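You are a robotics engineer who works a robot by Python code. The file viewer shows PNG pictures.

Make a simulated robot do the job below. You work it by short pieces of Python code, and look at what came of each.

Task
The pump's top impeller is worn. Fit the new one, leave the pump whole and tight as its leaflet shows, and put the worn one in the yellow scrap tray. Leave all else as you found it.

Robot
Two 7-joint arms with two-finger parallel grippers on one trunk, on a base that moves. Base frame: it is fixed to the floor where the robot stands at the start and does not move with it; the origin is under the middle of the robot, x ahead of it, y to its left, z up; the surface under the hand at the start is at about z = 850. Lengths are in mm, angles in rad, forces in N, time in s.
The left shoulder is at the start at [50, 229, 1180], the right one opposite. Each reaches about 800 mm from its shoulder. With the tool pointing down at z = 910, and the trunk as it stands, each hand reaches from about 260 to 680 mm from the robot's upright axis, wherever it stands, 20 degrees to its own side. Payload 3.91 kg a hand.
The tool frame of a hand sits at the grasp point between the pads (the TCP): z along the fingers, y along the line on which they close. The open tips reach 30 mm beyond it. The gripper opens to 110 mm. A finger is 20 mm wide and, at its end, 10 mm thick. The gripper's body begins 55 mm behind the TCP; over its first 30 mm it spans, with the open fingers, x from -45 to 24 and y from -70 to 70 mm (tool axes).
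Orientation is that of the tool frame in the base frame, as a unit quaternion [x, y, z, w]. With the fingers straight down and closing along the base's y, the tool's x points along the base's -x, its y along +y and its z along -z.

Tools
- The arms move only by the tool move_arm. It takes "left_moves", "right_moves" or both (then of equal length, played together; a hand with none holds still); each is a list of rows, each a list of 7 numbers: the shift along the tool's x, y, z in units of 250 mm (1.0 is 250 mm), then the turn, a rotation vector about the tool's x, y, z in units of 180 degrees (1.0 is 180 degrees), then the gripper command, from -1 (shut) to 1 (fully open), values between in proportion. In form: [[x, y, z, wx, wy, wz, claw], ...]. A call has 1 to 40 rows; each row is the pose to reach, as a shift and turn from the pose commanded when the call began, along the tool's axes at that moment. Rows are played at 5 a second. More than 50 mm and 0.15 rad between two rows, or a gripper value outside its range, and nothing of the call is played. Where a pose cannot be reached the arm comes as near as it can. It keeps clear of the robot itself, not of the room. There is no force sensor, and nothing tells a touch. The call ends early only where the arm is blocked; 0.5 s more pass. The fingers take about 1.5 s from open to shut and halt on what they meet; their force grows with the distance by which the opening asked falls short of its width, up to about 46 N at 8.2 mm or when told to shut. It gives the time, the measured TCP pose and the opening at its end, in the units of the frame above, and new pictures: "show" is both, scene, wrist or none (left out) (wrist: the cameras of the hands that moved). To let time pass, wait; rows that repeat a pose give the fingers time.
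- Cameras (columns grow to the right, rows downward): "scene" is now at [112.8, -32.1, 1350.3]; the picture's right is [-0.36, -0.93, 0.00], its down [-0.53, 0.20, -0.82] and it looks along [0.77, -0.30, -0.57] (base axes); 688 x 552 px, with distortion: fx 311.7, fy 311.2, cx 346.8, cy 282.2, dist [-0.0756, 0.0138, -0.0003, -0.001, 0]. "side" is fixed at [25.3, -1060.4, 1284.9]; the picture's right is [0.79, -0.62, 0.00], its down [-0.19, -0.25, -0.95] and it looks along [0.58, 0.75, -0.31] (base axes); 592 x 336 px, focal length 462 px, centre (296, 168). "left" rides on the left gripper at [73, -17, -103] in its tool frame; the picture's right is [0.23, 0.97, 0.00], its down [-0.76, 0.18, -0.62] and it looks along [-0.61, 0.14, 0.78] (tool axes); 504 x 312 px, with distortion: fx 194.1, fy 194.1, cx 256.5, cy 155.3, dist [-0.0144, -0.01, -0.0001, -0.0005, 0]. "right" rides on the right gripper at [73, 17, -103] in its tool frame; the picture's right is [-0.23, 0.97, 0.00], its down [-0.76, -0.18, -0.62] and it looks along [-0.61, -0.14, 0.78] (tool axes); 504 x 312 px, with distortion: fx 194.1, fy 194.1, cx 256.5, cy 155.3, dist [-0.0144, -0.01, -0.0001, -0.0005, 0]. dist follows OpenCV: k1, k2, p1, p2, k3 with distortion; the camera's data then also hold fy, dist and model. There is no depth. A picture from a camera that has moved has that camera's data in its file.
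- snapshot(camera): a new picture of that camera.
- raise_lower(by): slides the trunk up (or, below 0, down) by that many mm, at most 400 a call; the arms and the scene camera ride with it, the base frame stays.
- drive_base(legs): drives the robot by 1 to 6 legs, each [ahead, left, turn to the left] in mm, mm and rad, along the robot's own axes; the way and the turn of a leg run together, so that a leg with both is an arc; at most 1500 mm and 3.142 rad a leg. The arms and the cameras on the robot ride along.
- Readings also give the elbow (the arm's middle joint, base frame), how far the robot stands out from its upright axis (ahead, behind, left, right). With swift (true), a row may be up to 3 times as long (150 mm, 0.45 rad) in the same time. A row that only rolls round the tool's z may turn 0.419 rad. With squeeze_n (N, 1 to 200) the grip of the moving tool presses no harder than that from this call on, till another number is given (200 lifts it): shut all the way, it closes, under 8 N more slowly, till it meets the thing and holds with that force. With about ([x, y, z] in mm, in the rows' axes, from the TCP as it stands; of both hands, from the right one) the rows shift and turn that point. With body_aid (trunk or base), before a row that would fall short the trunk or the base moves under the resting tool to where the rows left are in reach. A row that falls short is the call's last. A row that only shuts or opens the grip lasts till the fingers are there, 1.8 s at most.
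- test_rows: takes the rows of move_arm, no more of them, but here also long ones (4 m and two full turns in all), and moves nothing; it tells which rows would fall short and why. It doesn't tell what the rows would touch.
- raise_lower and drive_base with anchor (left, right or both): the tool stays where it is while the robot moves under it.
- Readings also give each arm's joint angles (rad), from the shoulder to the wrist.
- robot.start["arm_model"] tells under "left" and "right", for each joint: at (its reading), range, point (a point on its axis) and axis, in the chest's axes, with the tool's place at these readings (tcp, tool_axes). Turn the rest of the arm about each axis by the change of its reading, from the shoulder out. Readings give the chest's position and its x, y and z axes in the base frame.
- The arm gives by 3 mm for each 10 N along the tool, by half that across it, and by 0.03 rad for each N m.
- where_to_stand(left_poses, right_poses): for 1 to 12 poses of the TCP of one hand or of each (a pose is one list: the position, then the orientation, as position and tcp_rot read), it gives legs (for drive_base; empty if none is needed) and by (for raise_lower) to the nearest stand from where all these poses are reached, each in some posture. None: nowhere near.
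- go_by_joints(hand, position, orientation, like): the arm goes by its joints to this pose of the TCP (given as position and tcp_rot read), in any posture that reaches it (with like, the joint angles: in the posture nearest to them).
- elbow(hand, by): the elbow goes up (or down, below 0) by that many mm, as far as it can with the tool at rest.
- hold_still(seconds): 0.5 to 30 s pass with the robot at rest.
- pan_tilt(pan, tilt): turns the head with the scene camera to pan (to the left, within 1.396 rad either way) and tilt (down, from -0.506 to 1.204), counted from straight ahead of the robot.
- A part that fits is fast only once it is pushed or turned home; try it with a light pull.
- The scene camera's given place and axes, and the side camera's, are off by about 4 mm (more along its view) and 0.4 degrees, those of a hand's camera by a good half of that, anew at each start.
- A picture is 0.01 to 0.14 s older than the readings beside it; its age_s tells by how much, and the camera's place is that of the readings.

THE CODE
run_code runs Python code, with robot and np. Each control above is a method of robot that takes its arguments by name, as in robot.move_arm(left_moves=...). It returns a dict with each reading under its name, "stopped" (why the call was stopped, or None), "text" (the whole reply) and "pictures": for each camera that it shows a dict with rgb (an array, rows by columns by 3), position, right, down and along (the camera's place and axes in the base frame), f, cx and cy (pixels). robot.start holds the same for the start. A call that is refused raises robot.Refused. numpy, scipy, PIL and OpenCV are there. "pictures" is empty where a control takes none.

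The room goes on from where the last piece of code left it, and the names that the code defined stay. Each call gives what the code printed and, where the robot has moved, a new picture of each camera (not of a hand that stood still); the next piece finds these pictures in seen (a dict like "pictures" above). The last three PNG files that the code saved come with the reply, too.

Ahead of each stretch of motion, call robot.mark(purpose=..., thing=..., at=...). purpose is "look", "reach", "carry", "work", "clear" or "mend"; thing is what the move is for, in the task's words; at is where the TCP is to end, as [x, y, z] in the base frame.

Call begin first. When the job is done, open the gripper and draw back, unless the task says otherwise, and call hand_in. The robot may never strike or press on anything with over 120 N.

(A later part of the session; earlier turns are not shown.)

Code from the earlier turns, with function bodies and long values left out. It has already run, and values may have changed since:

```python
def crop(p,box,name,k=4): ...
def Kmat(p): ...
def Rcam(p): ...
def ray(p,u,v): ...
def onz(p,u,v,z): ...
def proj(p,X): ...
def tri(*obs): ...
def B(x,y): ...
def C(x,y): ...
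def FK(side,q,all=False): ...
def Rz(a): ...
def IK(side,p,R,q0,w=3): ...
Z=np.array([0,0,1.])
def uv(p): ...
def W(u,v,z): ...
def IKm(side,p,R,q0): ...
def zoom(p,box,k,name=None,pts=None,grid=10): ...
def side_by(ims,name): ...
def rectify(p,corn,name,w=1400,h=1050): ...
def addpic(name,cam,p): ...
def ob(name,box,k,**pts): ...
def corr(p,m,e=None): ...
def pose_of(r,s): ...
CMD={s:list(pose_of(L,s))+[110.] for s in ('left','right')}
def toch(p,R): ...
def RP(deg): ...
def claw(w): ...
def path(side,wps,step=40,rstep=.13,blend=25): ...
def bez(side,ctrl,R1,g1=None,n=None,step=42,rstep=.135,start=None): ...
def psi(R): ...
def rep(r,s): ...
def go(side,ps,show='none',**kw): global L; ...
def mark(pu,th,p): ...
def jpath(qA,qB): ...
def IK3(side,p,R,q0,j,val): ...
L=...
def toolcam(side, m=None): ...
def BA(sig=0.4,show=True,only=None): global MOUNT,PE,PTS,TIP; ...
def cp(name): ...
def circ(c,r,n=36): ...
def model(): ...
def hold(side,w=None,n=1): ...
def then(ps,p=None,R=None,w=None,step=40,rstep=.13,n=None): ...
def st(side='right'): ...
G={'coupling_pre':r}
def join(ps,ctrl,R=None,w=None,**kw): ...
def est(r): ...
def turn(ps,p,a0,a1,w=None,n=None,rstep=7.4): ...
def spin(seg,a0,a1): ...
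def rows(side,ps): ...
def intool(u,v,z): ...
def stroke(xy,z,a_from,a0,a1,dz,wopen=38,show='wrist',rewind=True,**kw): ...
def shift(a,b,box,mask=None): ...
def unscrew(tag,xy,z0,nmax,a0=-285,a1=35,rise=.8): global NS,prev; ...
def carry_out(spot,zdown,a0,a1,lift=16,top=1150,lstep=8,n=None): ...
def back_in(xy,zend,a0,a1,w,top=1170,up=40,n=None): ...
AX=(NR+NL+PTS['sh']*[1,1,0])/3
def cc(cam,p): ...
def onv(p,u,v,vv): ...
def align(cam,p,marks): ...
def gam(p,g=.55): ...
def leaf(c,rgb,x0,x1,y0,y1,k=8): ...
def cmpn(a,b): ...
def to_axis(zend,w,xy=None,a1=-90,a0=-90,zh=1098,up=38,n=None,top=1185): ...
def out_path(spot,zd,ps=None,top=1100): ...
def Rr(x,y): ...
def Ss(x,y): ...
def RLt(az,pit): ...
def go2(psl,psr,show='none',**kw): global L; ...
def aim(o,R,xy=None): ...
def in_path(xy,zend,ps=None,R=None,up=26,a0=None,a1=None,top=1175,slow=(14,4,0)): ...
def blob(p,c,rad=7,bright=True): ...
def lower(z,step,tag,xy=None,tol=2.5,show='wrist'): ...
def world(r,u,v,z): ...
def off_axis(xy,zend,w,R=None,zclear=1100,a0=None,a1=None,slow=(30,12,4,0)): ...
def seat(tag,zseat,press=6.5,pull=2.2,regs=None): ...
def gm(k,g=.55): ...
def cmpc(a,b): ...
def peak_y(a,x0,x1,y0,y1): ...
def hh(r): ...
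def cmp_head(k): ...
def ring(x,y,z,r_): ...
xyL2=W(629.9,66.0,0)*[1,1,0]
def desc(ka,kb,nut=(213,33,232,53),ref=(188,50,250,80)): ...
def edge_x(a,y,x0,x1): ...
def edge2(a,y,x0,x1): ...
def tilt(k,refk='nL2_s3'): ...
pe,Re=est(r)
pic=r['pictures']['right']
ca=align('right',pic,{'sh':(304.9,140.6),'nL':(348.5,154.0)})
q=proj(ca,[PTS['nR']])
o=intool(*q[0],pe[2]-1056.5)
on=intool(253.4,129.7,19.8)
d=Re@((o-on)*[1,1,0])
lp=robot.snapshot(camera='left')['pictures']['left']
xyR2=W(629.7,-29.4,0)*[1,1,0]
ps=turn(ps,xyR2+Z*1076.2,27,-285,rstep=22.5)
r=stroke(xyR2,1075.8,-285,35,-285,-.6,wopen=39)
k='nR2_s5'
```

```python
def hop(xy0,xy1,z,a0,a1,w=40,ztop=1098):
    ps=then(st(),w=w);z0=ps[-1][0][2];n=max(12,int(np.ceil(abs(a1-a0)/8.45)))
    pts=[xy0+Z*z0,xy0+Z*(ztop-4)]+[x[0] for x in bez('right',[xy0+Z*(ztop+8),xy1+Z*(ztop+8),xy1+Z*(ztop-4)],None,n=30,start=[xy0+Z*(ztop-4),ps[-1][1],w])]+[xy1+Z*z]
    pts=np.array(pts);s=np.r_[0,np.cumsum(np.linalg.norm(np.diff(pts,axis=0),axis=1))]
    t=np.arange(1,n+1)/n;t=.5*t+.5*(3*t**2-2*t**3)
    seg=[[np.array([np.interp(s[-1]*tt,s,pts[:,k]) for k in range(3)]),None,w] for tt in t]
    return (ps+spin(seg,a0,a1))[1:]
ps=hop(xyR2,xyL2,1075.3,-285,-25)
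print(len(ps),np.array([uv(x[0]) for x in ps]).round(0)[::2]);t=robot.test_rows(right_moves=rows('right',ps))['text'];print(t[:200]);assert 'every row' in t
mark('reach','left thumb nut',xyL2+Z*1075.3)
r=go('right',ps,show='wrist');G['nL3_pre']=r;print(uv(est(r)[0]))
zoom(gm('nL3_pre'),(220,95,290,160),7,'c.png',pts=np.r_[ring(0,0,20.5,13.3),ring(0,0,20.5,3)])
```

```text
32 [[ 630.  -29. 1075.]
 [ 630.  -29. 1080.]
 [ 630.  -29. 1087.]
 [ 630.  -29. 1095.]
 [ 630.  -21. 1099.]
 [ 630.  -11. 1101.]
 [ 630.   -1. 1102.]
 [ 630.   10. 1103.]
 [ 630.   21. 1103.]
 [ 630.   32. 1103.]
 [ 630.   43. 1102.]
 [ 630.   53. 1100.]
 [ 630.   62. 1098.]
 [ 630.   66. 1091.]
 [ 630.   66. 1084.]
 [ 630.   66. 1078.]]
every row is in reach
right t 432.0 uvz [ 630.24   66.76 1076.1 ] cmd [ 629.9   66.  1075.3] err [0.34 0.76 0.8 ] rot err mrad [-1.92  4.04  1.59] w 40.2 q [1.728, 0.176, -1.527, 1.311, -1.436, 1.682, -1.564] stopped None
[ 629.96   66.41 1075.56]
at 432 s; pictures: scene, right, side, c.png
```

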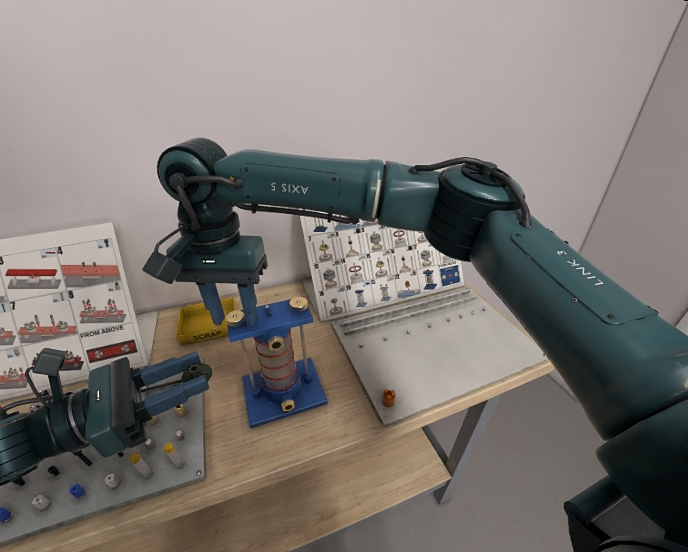

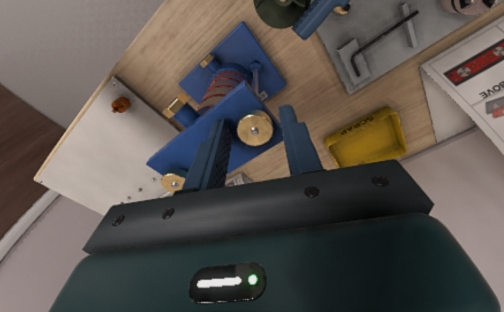

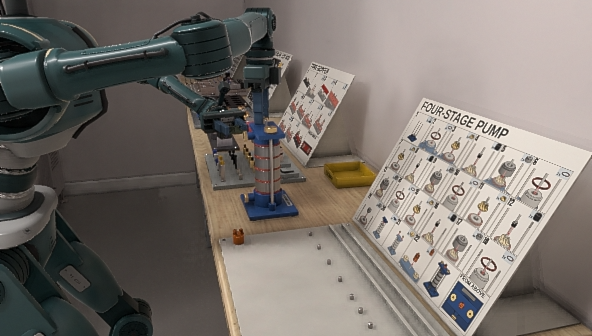

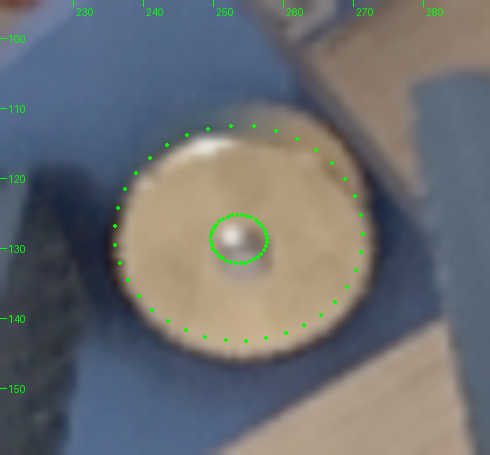

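```python
mark('work','left thumb nut',xyL2+Z*1075)
r=stroke(xyL2,1075.3,-25,-25,-278,-.4,rewind=False);k='nL3_s1';G[k]=r
G[k+'_left']=robot.snapshot(camera='left')['pictures']['left'];tilt(k,'nL2_s3');tilt(k,'nL2_s4')
print(r['left_grip_width'])
side_by([zoom(gam(G[k+'_left']),(185,20,285,100),5) for k in('nL2_s4','nL2_s5','nL3_s1')],'d.png')
side_by([zoom(gm(k),(232,105,276,150),10) for k in('nL2_s5','nL3_s1','nL_pre')],'c.png')
```

```text
right t 435.5 uvz [ 630.67   65.21 1074.9 ] cmd [ 629.9   66.  1074.9] err [ 0.77 -0.79  0.  ] rot err mrad [-2.44 -3.16  3.86] w 25.8 q [1.922, 0.162, -1.815, 1.318, -1.192, 1.487, 2.8] stopped None
est [ 630.29   64.91 1074.53]
nL3_s1 {'port': array([0.02, 0.22]), 'headL': array([0.26, 0.4 ]), 'headF': array([-0.16,  0.13]), 'farF': array([0.06, 0.05])} [-0.37  0.15]
nL3_s1 {'port': array([-0.02,  0.11]), 'headL': array([0.13, 0.22]), 'headF': array([-0.25,  0.11]), 'farF': array([ 0.02, -0.08])} [-0.21  0.3 ]
38.5
at 435 s; pictures: scene, right, side, d.png, c.png
```

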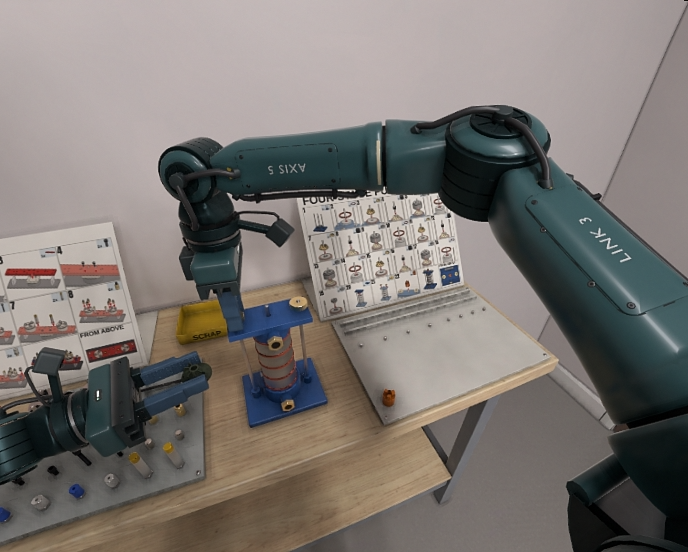

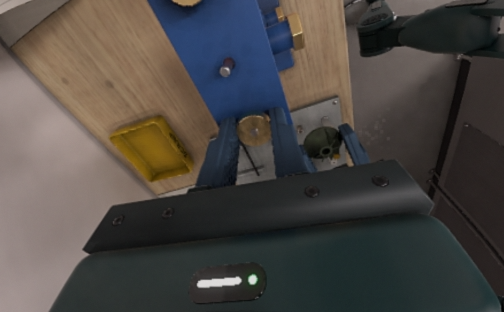

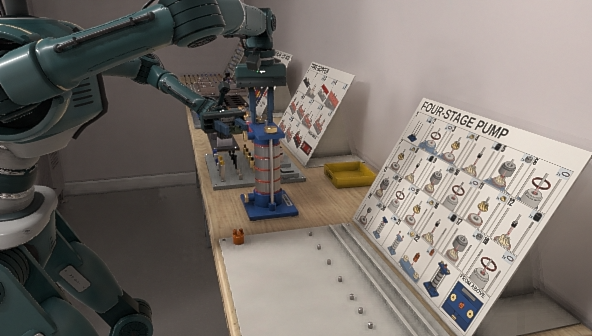

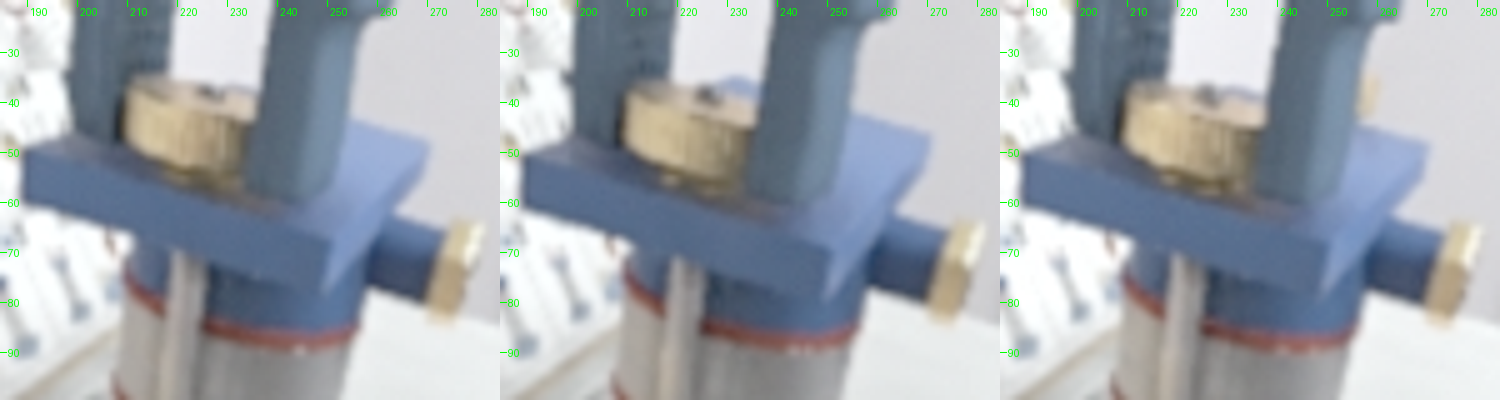

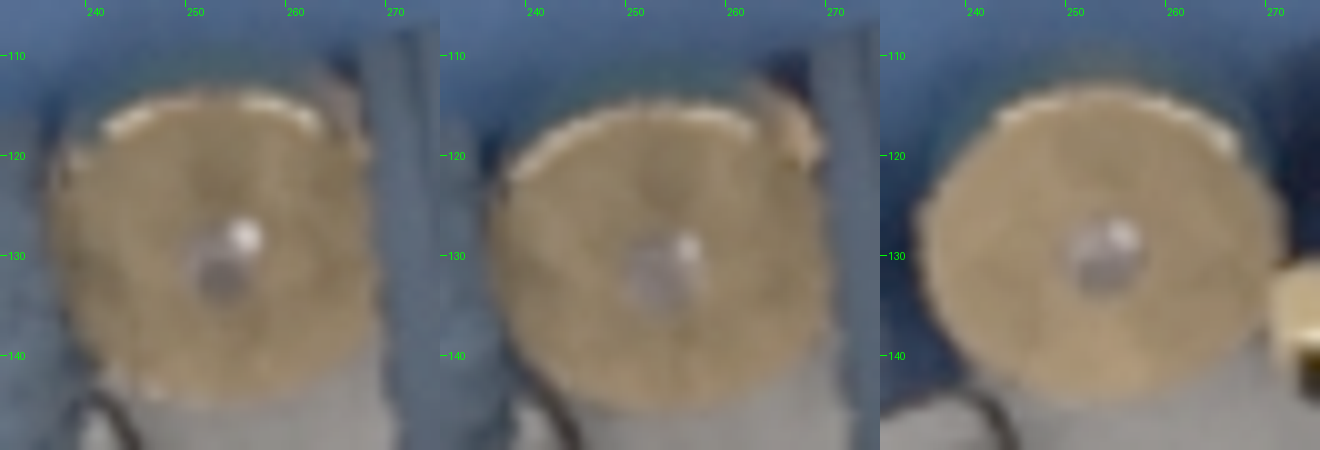

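```python
ps=hop(xyL2,xyR2,1075.2,-278,-85)
t=robot.test_rows(right_moves=rows('right',ps))['text'];print(len(ps),t[:200]);assert 'every row' in t
print(np.array([uv(x[0]) for x in ps]).round(0)[::2])
mark('reach','right thumb nut',xyR2+Z*1075.2)
r=go('right',ps,show='wrist');G['nR3_pre']=r;pe=est(r)[0];print(uv(pe))
G['nR3_pre_left']=robot.snapshot(camera='left')['pictures']['left']
assert np.linalg.norm((pe-xyR2)[:2])<2.5
mark('work','right thumb nut',xyR2+Z*1075)
r=stroke(xyR2,1075.2,-85,-85,-215,-.2,rewind=False);k='nR3_s1';G[k]=r
G[k+'_left']=robot.snapshot(camera='left')['pictures']['left'];tilt(k,'nR2_s3');tilt('nR3_pre','nR2_s3')
print(r['left_grip_width'])
side_by([zoom(gam(G[k+'_left']),(185,20,285,100),5) for k in('nR2_s3','nR3_pre','nR3_s1')],'d.png')
side_by([zoom(gm(k),(232,105,276,150),10) for k in('nR3_pre','nR3_s1','nR_pre')],'c.png')
```

```text
24 every row is in reach
[[ 630.   66. 1075.]
 [ 630.   66. 1082.]
 [ 630.   66. 1092.]
 [ 630.   57. 1099.]
 [ 630.   44. 1102.]
 [ 630.   30. 1103.]
 [ 630.   15. 1103.]
 [ 630.   -0. 1102.]
 [ 630.  -14. 1101.]
 [ 630.  -26. 1097.]
 [ 630.  -29. 1087.]
 [ 630.  -29. 1079.]]
right t 440.9 uvz [ 629.82  -29.95 1074.6 ] cmd [ 629.7  -29.4 1075.2] err [ 0.12 -0.55 -0.6 ] rot err mrad [ 3.42 -2.07  3.94] w 40.7 q [1.758, 0.457, -1.566, 1.506, -1.408, 1.665, -0.607] stopped None
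[ 629.87  -29.57 1075.49]
right t 443.2 uvz [ 629.84  -29.72 1074.1 ] cmd [ 629.7  -29.4 1075. ] err [ 0.14 -0.32 -0.9 ] rot err mrad [ 0.    0.   -0.17] w 25.0 q [1.848, 0.45, -1.702, 1.508, -1.323, 1.578, 1.649] stopped None
est [ 630.29  -29.51 1074.7 ]
nR3_s1 {'port': array([-0.11,  0.25]), 'headL': array([0.07, 0.1 ]), 'headF': array([-0.07,  0.19]), 'farF': array([-0.12,  0.39])} [-0.13  0.16]
nR3_pre {'port': array([-0.09,  0.19]), 'headL': array([0.03, 0.17]), 'headF': array([-0.2 ,  0.41]), 'farF': array([0.44, 3.7 ])} [-0.12  0.23]
38.5
at 443 s; pictures: scene, right, side, d.png, c.png
```

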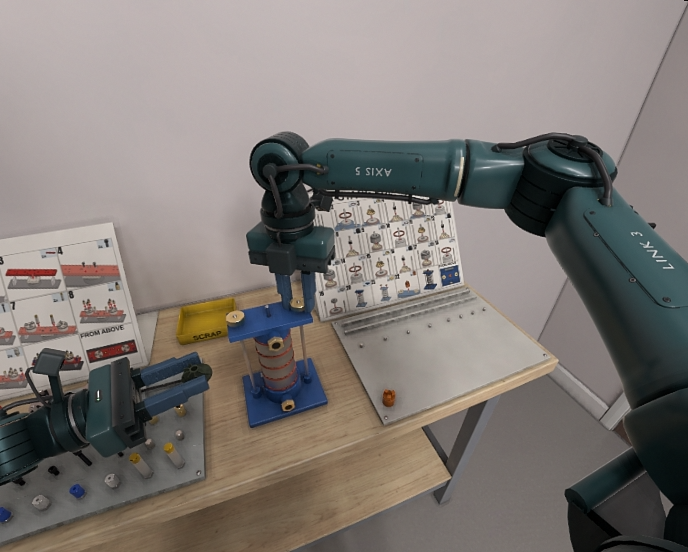

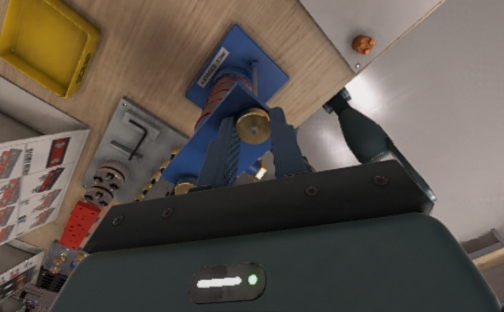

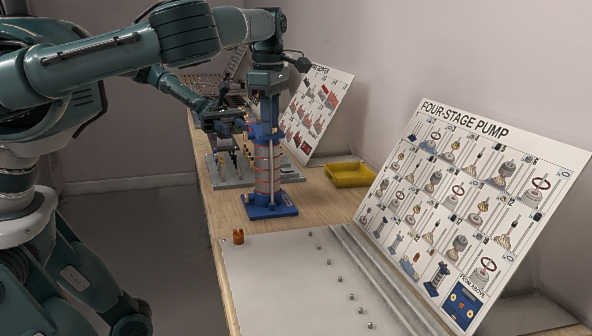

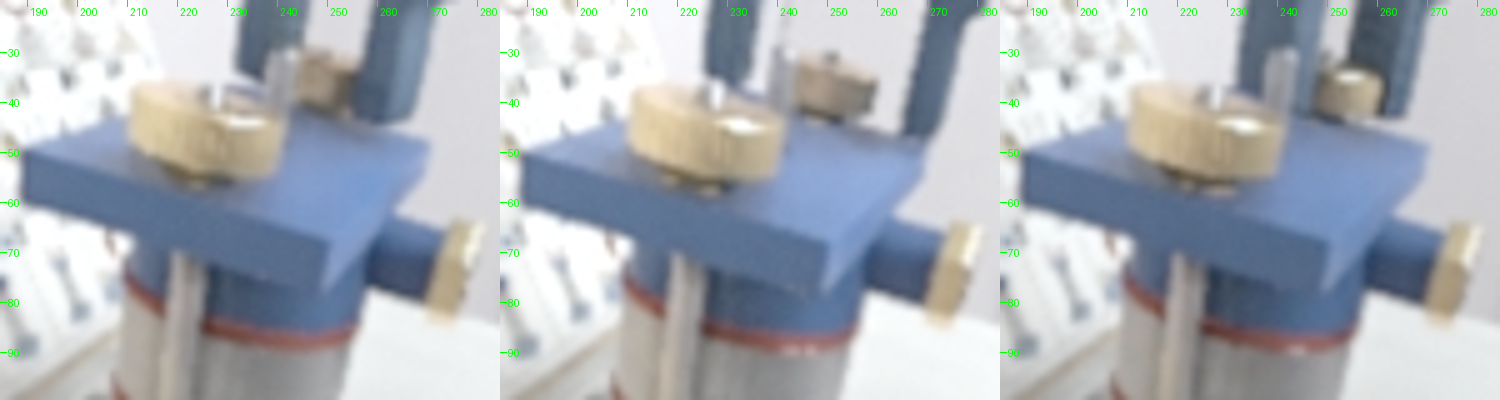

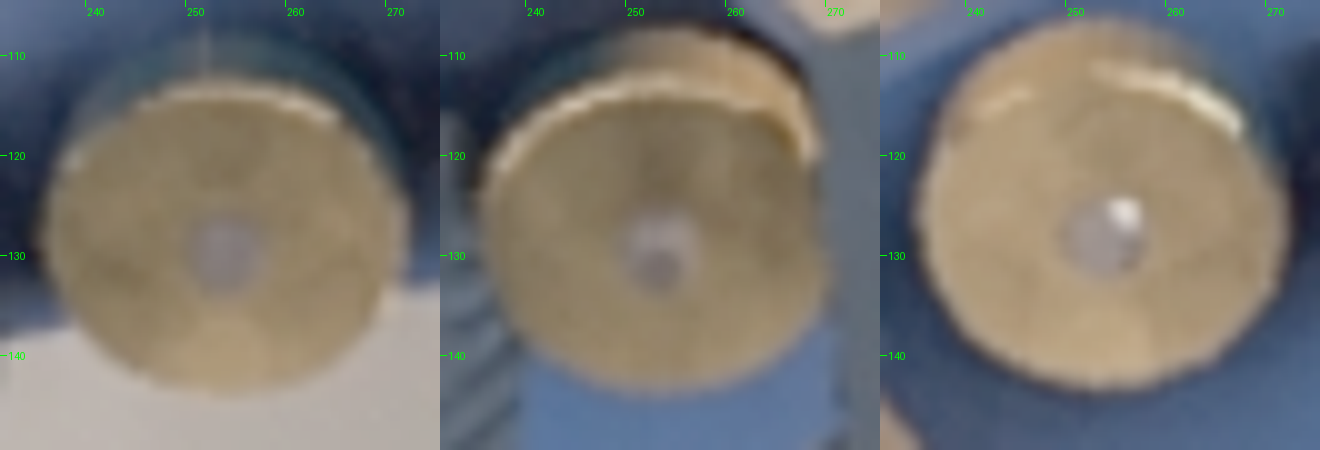

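```python
mark('clear','right thumb nut',xyR2+Z*1095)
ps=then(st(),w=39);ps=then(ps,xyR2+Z*1095,n=1)
go('right',ps[1:])
xyC=W(535.1,-153.7,0)*[1,1,0]
ps=off_axis(xyC,890.4,37,zclear=1095,a0=-215,a1=-90,slow=(40,16,5,0))
print(np.array([uv(x[0]) for x in ps]).round(0));t=robot.test_rows(right_moves=rows('right',ps))['text'];print(t[:200]);assert 'every row' in t
mark('reach','coupling',xyC+Z*890.4)
r=go('right',ps,show='wrist');G['cp2_pre']=r
print(uv(est(r)[0]),r['left_grip_width'])
side_by([zoom(gm(k),(220,95,290,165),5,pts=np.r_[ring(0,0,12,10.5),ring(0,0,32.5,10.5)]) for k in('coupling_grip','coupling_down','coupling_rel','cp2_pre')],'c.png')
```

```text
right t 444.3 uvz [ 630.71  -30.77 1093.  ] cmd [ 629.7  -29.4 1095. ] err [ 1.01 -1.37 -2.  ] rot err mrad [ 1.99 -0.22 -0.17] w 39.0 q [1.874, 0.443, -1.684, 1.482, -1.3, 1.614, 1.637] stopped None
[[ 623.  -38. 1109.]
 [ 613.  -51. 1115.]
 [ 602.  -66. 1115.]
 [ 591.  -80. 1112.]
 [ 581.  -94. 1106.]
 [ 571. -106. 1097.]
 [ 563. -117. 1085.]
 [ 556. -127. 1071.]
 [ 550. -134. 1055.]
 [ 545. -140. 1038.]
 [ 542. -145. 1021.]
 [ 539. -148. 1003.]
 [ 537. -151.  985.]
 [ 536. -153.  967.]
 [ 535. -153.  949.]
 [ 535. -154.  930.]
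 [ 535. -154.  906.]
 [ 535. -154.  895.]
 [ 535. -154.  890.]]
every row is in reach
right t 448.5 uvz [ 535.75 -153.57  889.5 ] cmd [ 535.1 -153.7  890.4] err [ 0.65  0.13 -0.9 ] rot err mrad [-2.22  3.88  2.43] w 37.3 q [1.501, 0.932, -1.822, 1.986, -1.735, 1.312, -0.494] stopped None
[ 536.13 -153.54  890.  ] 38.5
at 449 s; pictures: scene, right, left, side, c.png
```

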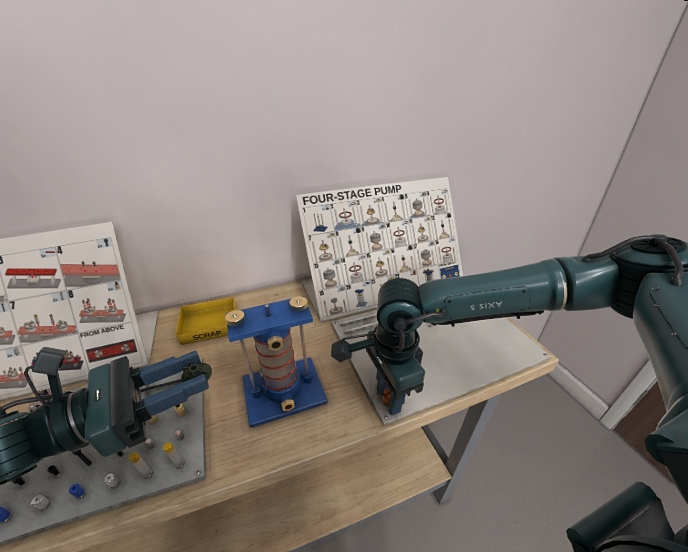

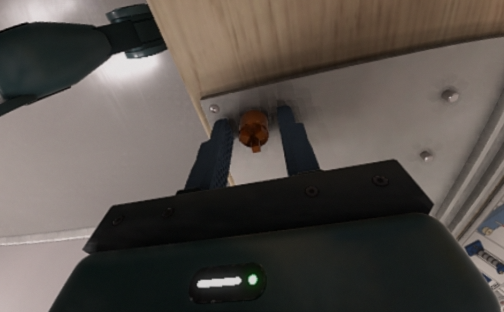

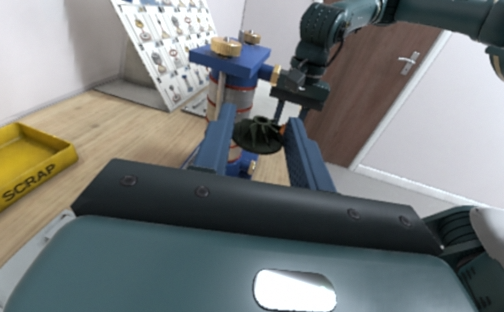

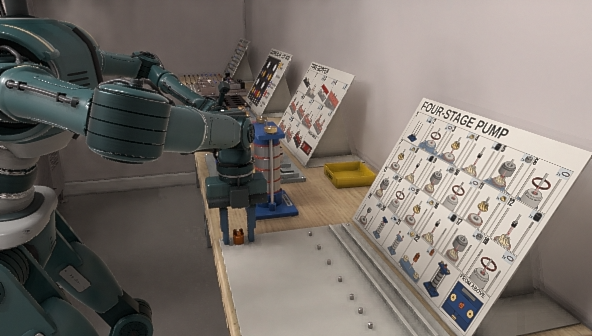

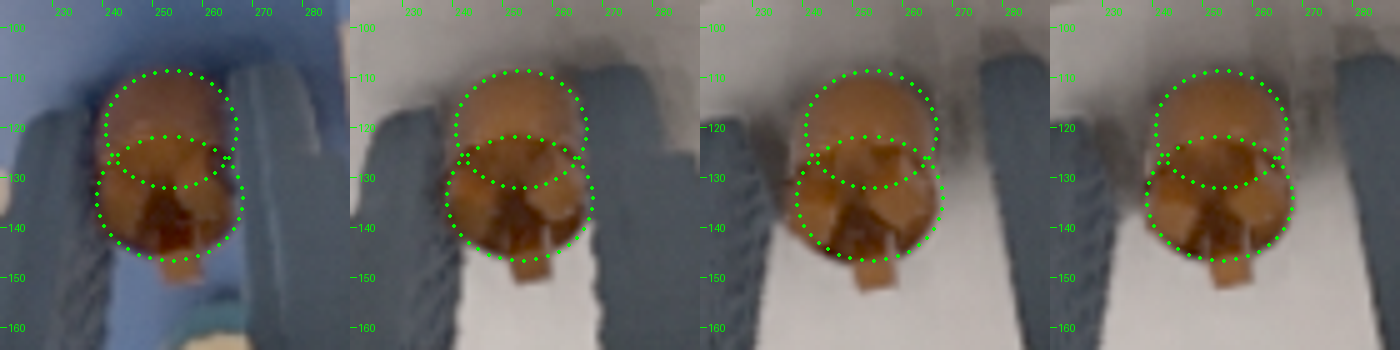

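```python
mark('reach','coupling',CMD['right'][0])
r=go('right',hold('right',0),show='wrist');G['cp2_grip']=r
xyK=W(629.7,18.3,0)*[1,1,0]
ps=in_path(xyK,1098,R=RP(-90),up=30,slow=(12,3,0))
print(np.array([uv(x[0]) for x in ps]).round(0));t=robot.test_rows(right_moves=rows('right',ps))['text'];print(t[:200])
assert 'every row' in t and 19<r['right_grip_width']<24
mark('carry','coupling',xyK+Z*1098)
r=go('right',ps,show='wrist');G['cp2_hover']=r
pe,Re=est(r);print(uv(pe),'bottom',uv(pe+Re@[0,0,32.5]),r['left_grip_width'])
lp=robot.snapshot(camera='left')['pictures']['left'];G['cp2_hover_left']=lp
pic=r['pictures']['right'];c0=cc('right',pic)
pp=proj(c0,[PTS['nL'],PTS['nR']]);print(pp)
print('in hand shift',shift(G['coupling_down']['pictures']['right']['rgb'],pic['rgb'],(243,122,264,153)))
side_by([zoom(gm('cp2_hover'),(215,80,295,165),6,pts=np.r_[ring(0,0,32.5,10.5),proj(c0,[PTS['sh'],PTS['sh']-19.4*Z])])]+[zoom(gam(pic),(int(u)-14,int(v)-14,int(u)+15,int(v)+15),16,pts=[(u,v)],grid=5) for u,v in pp],'c.png')
zoom(gam(lp),(205,0,285,70),8,'d.png')
```

```text
right t 449.3 uvz [ 535.66 -153.6   889.4 ] cmd [ 535.1 -153.7  890.4] err [ 0.56  0.1  -1.  ] rot err mrad [-2.22  3.88  2.43] w 20.9 q [1.501, 0.932, -1.822, 1.986, -1.735, 1.312, -0.494] stopped None
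[[ 535. -154.  905.]
 [ 535. -154.  920.]
 [ 536. -152.  960.]
 [ 539. -146.  999.]
 [ 545. -135. 1037.]
 [ 554. -119. 1071.]
 [ 567.  -96. 1102.]
 [ 582.  -69. 1125.]
 [ 600.  -36. 1140.]
 [ 619.   -2. 1139.]
 [ 630.   18. 1110.]
 [ 630.   18. 1101.]
 [ 630.   18. 1098.]]
every row is in reach
right t 452.2 uvz [ 631.37   19.89 1098.1 ] cmd [ 629.7   18.3 1098. ] err [1.67 1.59 0.1 ] rot err mrad [-1.11 -1.66  0.76] w 20.9 q [1.819, 0.307, -1.592, 1.395, -1.347, 1.667, -0.48] stopped None
[ 631.48   19.46 1098.3 ] bottom [ 631.49   19.46 1065.8 ] 38.5
[[236.18  55.86]
 [263.7  159.12]]
in hand shift [0.48 0.96]
at 452 s; pictures: scene, right, left, side, c.png, d.png
```

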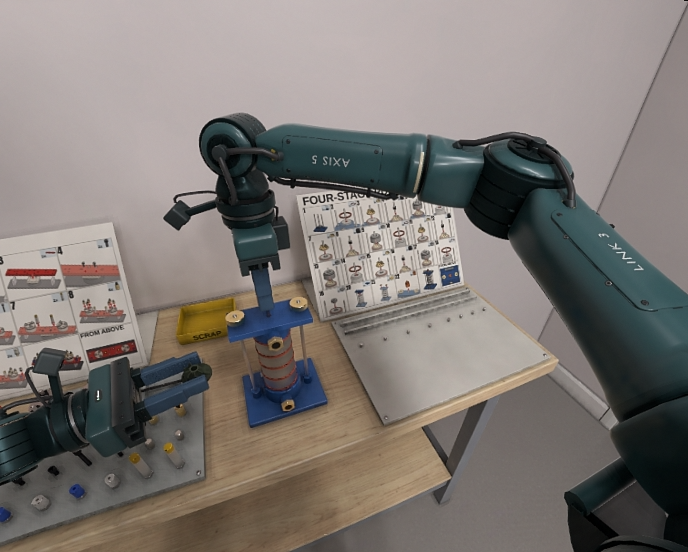

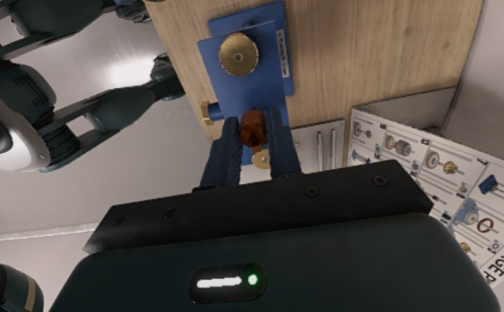

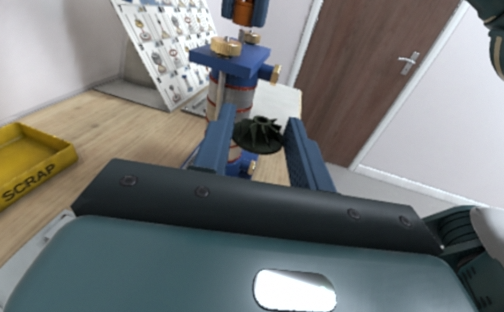

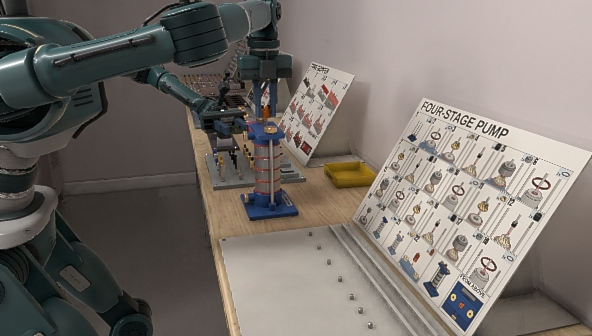

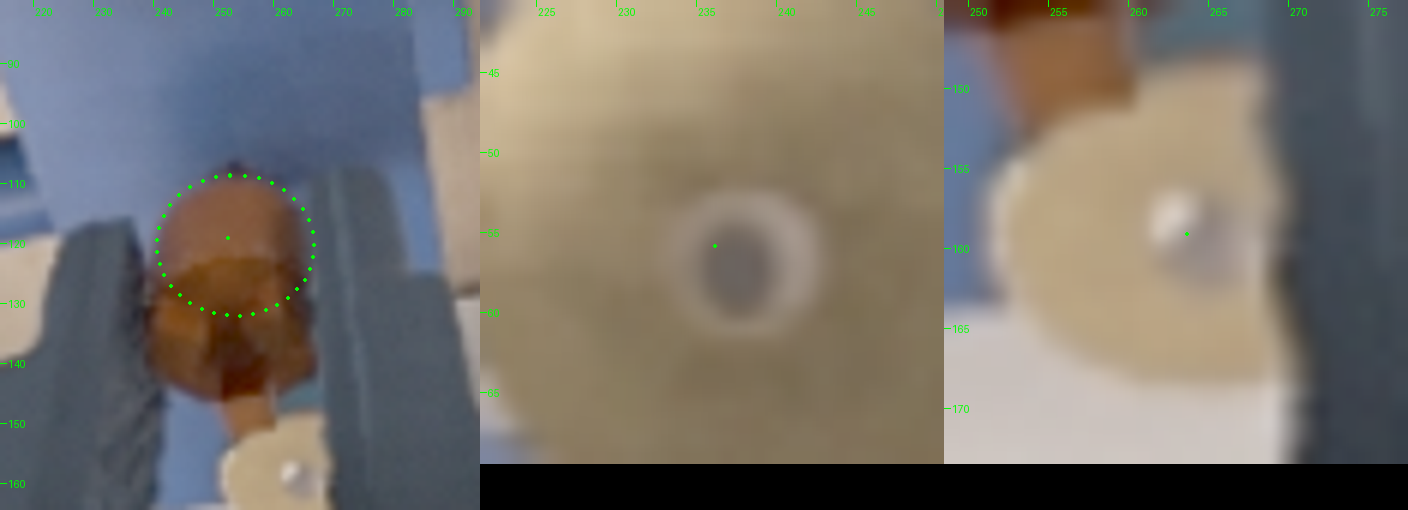

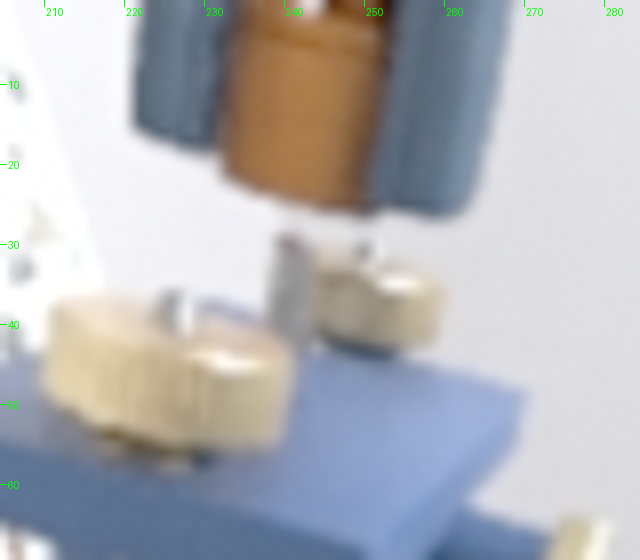

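```python
ca=align('right',pic,{'nL':(237.6,57.1),'nR':(264.7,160.0)})
q=proj(ca,[PTS['sh']]);o=intool(*q[0],pe[2]-1060.8);on=np.array([-.3,-.1,0])
d=Re@((o-on)*[1,1,0]);print(q,o,'move by',uv(d)-uv(0*d),'by readings',uv(AX-pe))
xyK=W(629.6,17.6,0)*[1,1,0]
mark('carry','coupling',xyK+Z*1088)
ps=then(st(),xyK+Z*1095.5,n=1);ps=then(ps,xyK+Z*1088,step=2.5)
r=go('right',ps[1:],show='wrist');G['cp2_in1']=r
print(uv(est(r)[0]),r['left_grip_width'],'in hand shift',shift(pic['rgb'],r['pictures']['right']['rgb'],(243,122,264,148)))
lp=robot.snapshot(camera='left')['pictures']['left']
side_by([zoom(gm('cp2_in1'),(215,80,295,165),6),zoom(gam(lp),(205,0,285,70),8)],'c.png')
```

```text
[[253.65 120.09]] [-1.91 -0.58 37.5 ] move by [-0.48 -1.61 -0.  ] by readings [   -1.5     -1.07 -1098.3 ]
right t 453.3 uvz [ 631.1    19.23 1088.5 ] cmd [ 629.6   17.6 1088. ] err [1.5  1.63 0.5 ] rot err mrad [ 0.55 -2.77  0.76] w 20.9 q [1.805, 0.316, -1.599, 1.408, -1.358, 1.649, -0.476] stopped None
[ 630.15   18.6  1088.64] 38.5 in hand shift [-0.06 -0.04]
at 453 s; pictures: scene, right, side, c.png
```

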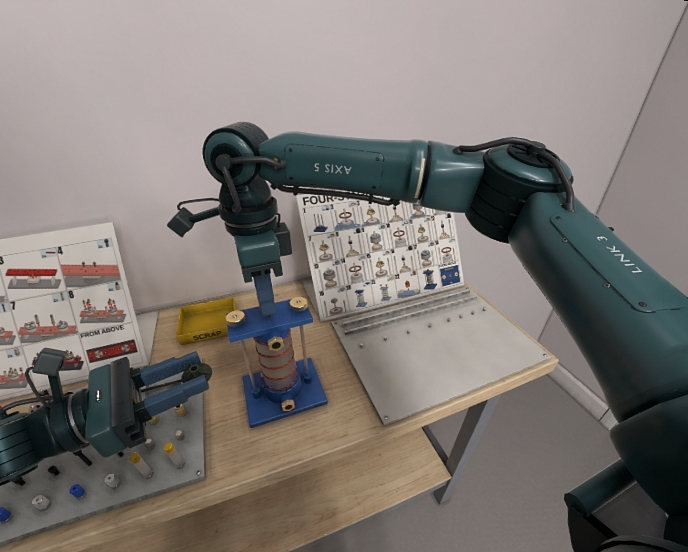

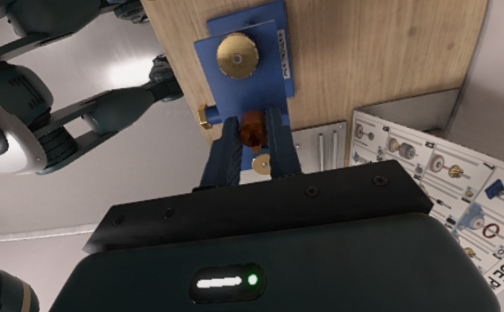

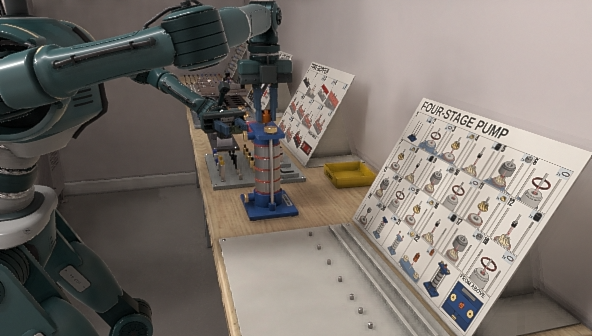

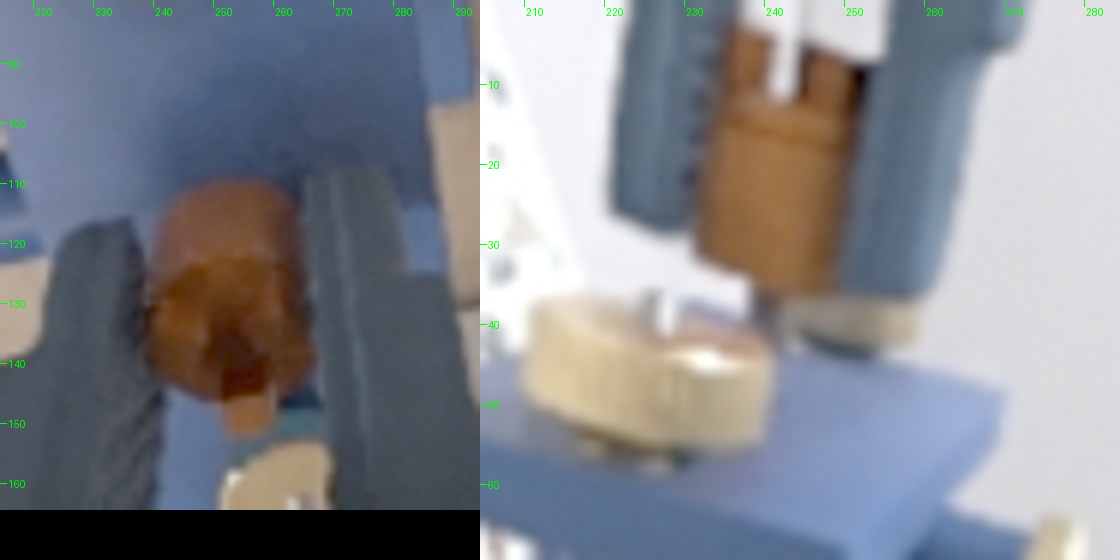

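```python
xyK=W(629.7,18.0,0)*[1,1,0]
mark('work','coupling',xyK+Z*1075.4)
lower(1069,2.8,'cp2_press',xy=xyK);r=L
lp=robot.snapshot(camera='left')['pictures']['left'];G['cp2_press_left']=lp
def cmp_cp(k,k0='coupling_grip'):
    a=G[k0]['pictures']['right']['rgb'];b=G[k]['pictures']['right']['rgb']
    print(k,{nm:shift(a,b,box).round(2) for nm,box in dict(cp=(243,122,264,153),nutL=(208,35,258,88),nutR=(248,158,270,178),port=(188,100,212,132)).items()})
cmp_cp('cp2_press');cmp_cp('coupling_pre')
side_by([zoom(gm(k),(180,20,300,185),4) for k in('coupling_grip','cp2_press')]+[zoom(gam(lp),(205,0,285,80),7)],'c.png')
```

```text
right t 455.0 uvz [ 629.7    17.89 1076.3 ] cmd [ 629.7   18.  1069. ] err [ 0.   -0.11  7.3 ] rot err mrad [ 1.66 -8.32  0.76] w 20.9 q [1.784, 0.321, -1.607, 1.424, -1.379, 1.627, -0.468] stopped None
est [ 630.22   17.84 1076.5 ] left w 38.5
cp2_press {'cp': array([0.46, 0.55]), 'nutL': array([0.59, 1.76]), 'nutR': array([0.05, 1.2 ]), 'port': array([0.11, 1.5 ])}
coupling_pre {'cp': array([0.04, 0.04]), 'nutL': array([-0.82,  0.38]), 'nutR': array([-0.69,  0.12]), 'port': array([-0.49,  0.19])}
at 455 s; pictures: scene, right, left, side, c.png
```

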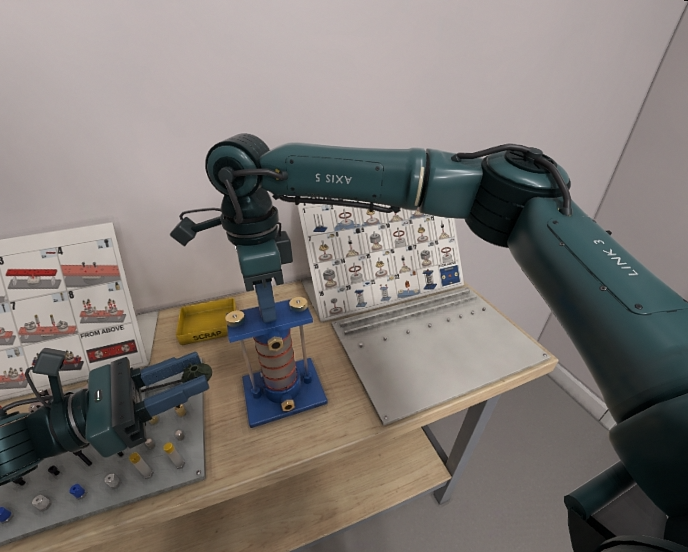

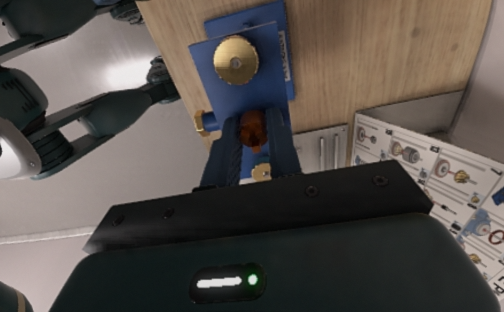

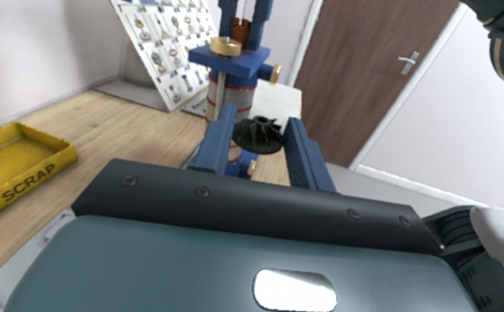

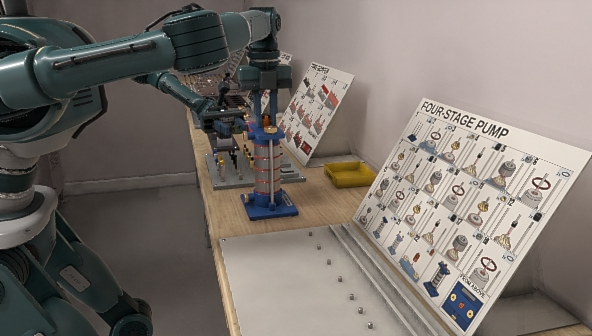

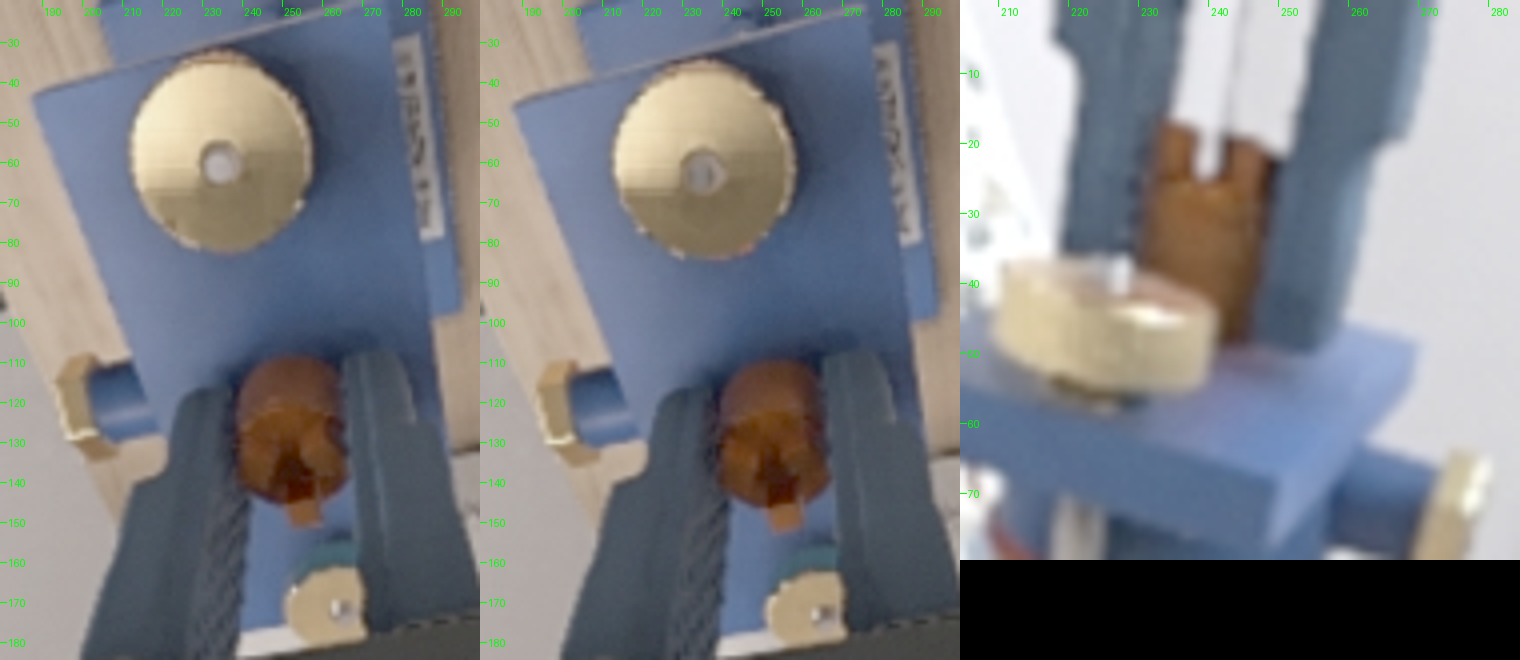

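```python
mark('work','coupling',xyK+Z*1076.5)
lower(1078.1,3.1,'cp2_try',xy=xyK);r=L
lp=robot.snapshot(camera='left')['pictures']['left'];G['cp2_try_left']=lp
cmp_cp('cp2_try','cp2_press')
a,b=G['cp2_press_left']['rgb'],lp['rgb']
print('left cam: coupling',shift(a,b,(233,14,249,34)).round(2),'nut',shift(a,b,(208,36,232,58)).round(2),'head',shift(a,b,(236,62,256,80)).round(2))
side_by([zoom(gam(G[k+'_left']),(215,5,270,60),10) for k in('cp2_press','cp2_try')],'c.png')
```

```text
right t 455.7 uvz [ 629.83   17.84 1076.3 ] cmd [ 629.7   18.  1078.1] err [ 0.13 -0.16 -1.8 ] rot err mrad [1.11 1.66 0.76] w 20.9 q [1.785, 0.321, -1.607, 1.422, -1.374, 1.632, -0.471] stopped None
est [ 630.4    18.21 1076.44] left w 38.5
cp2_try {'cp': array([ 0.13, -0.03]), 'nutL': array([0.11, 0.15]), 'nutR': array([ 0.05, -0.16]), 'port': array([ 0.19, -0.36])}
left cam: coupling [ 0.66 -0.11] nut [ 1.11 -0.22] head [ 0.82 -0.3 ]
at 456 s; pictures: scene, left, side, c.png
```

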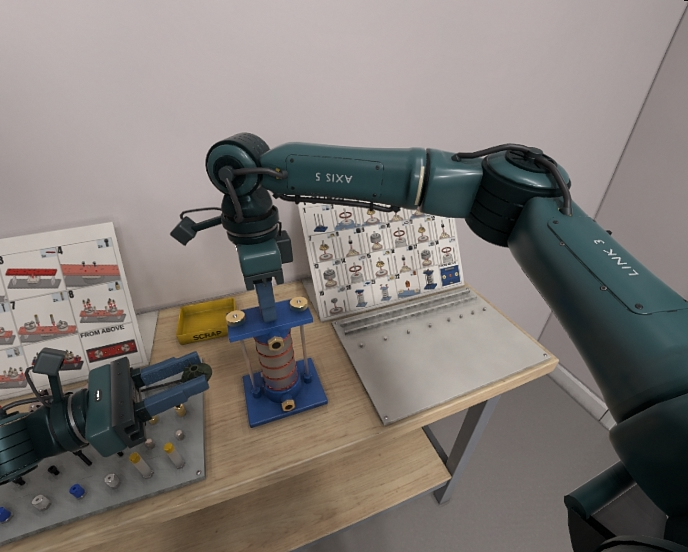

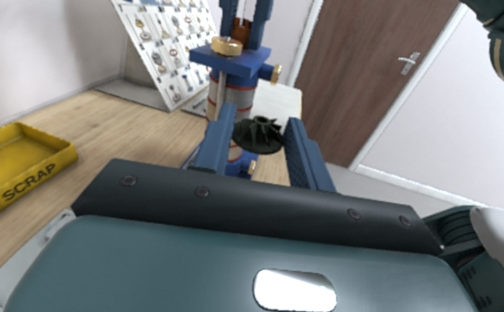

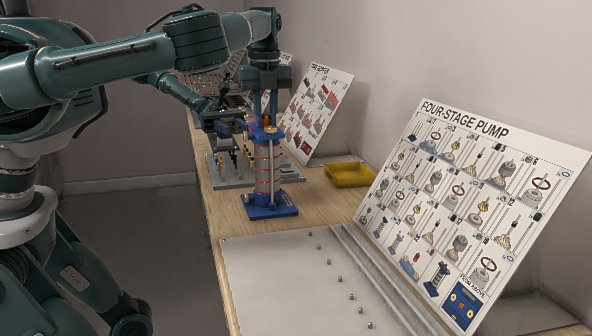

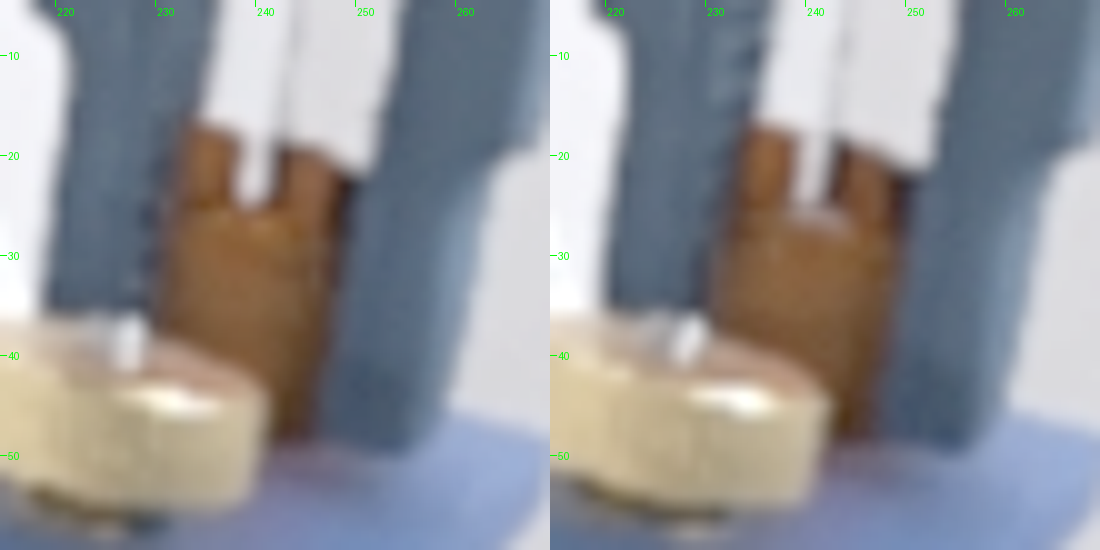

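```python
sc=robot.snapshot(camera='scene')['pictures']['scene'];sd=robot.snapshot(camera='side')['pictures']['side']
tg=W(864,150,890)
Rt=RLt(-12,40);print(Rt.round(2))
for nm,pt in dict(imp_low=[-9,0,40],imp_c=[0,0,20],tip=[-10,0,30],bodyL=[-45,70,-55],bodyR=[-45,-70,-55],bodyC=[-45,0,-55],backL=[-45,70,-85],backR=[-45,-70,-85],wrist=[-50,0,-200],cam=[73,-17,-103]).items(): print(nm,uv(tg+Rt@np.array(pt,float)).round(0))
tr=[W(u,v,881) for u,v in[(830,83),(935,83),(935,210),(830,210)]]
zoom(sc,(100,270,260,400),7,'c.png',pts=proj(cc('scene',sc),tr+[W(879,147,855)]))
psl=bez('left',[W(720,170,1060),tg+Z*110,tg+Z*45],Rt)
print(np.array([uv(x[0]) for x in psl]).round(0))
print(robot.test_rows(left_moves=rows('left',psl+[[tg,Rt,0]]))['text'][:300])
```

```text
[[ 0.53 -0.57  0.63]
 [-0.37 -0.82 -0.44]
 [ 0.77 -0.   -0.64]]
imp_low [888. 145. 857.]
imp_c [879. 147. 877.]
tip [880. 147. 863.]
bodyL [780.  96. 891.]
bodyR [809. 233. 891.]
bodyC [794. 165. 891.]
backL [757. 101. 910.]
backR [787. 238. 910.]
wrist [683. 189. 980.]
cam [ 836.  173. 1012.]
[[ 604.  155. 1025.]
 [ 637.  158. 1030.]
 [ 671.  159. 1032.]
 [ 704.  160. 1030.]
 [ 737.  159. 1026.]
 [ 769.  158. 1018.]
 [ 801.  156. 1006.]
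 [ 829.  154.  989.]
 [ 853.  151.  966.]
 [ 864.  150.  935.]]
every row is in reach
at 456 s; pictures: scene, side, c.png
```

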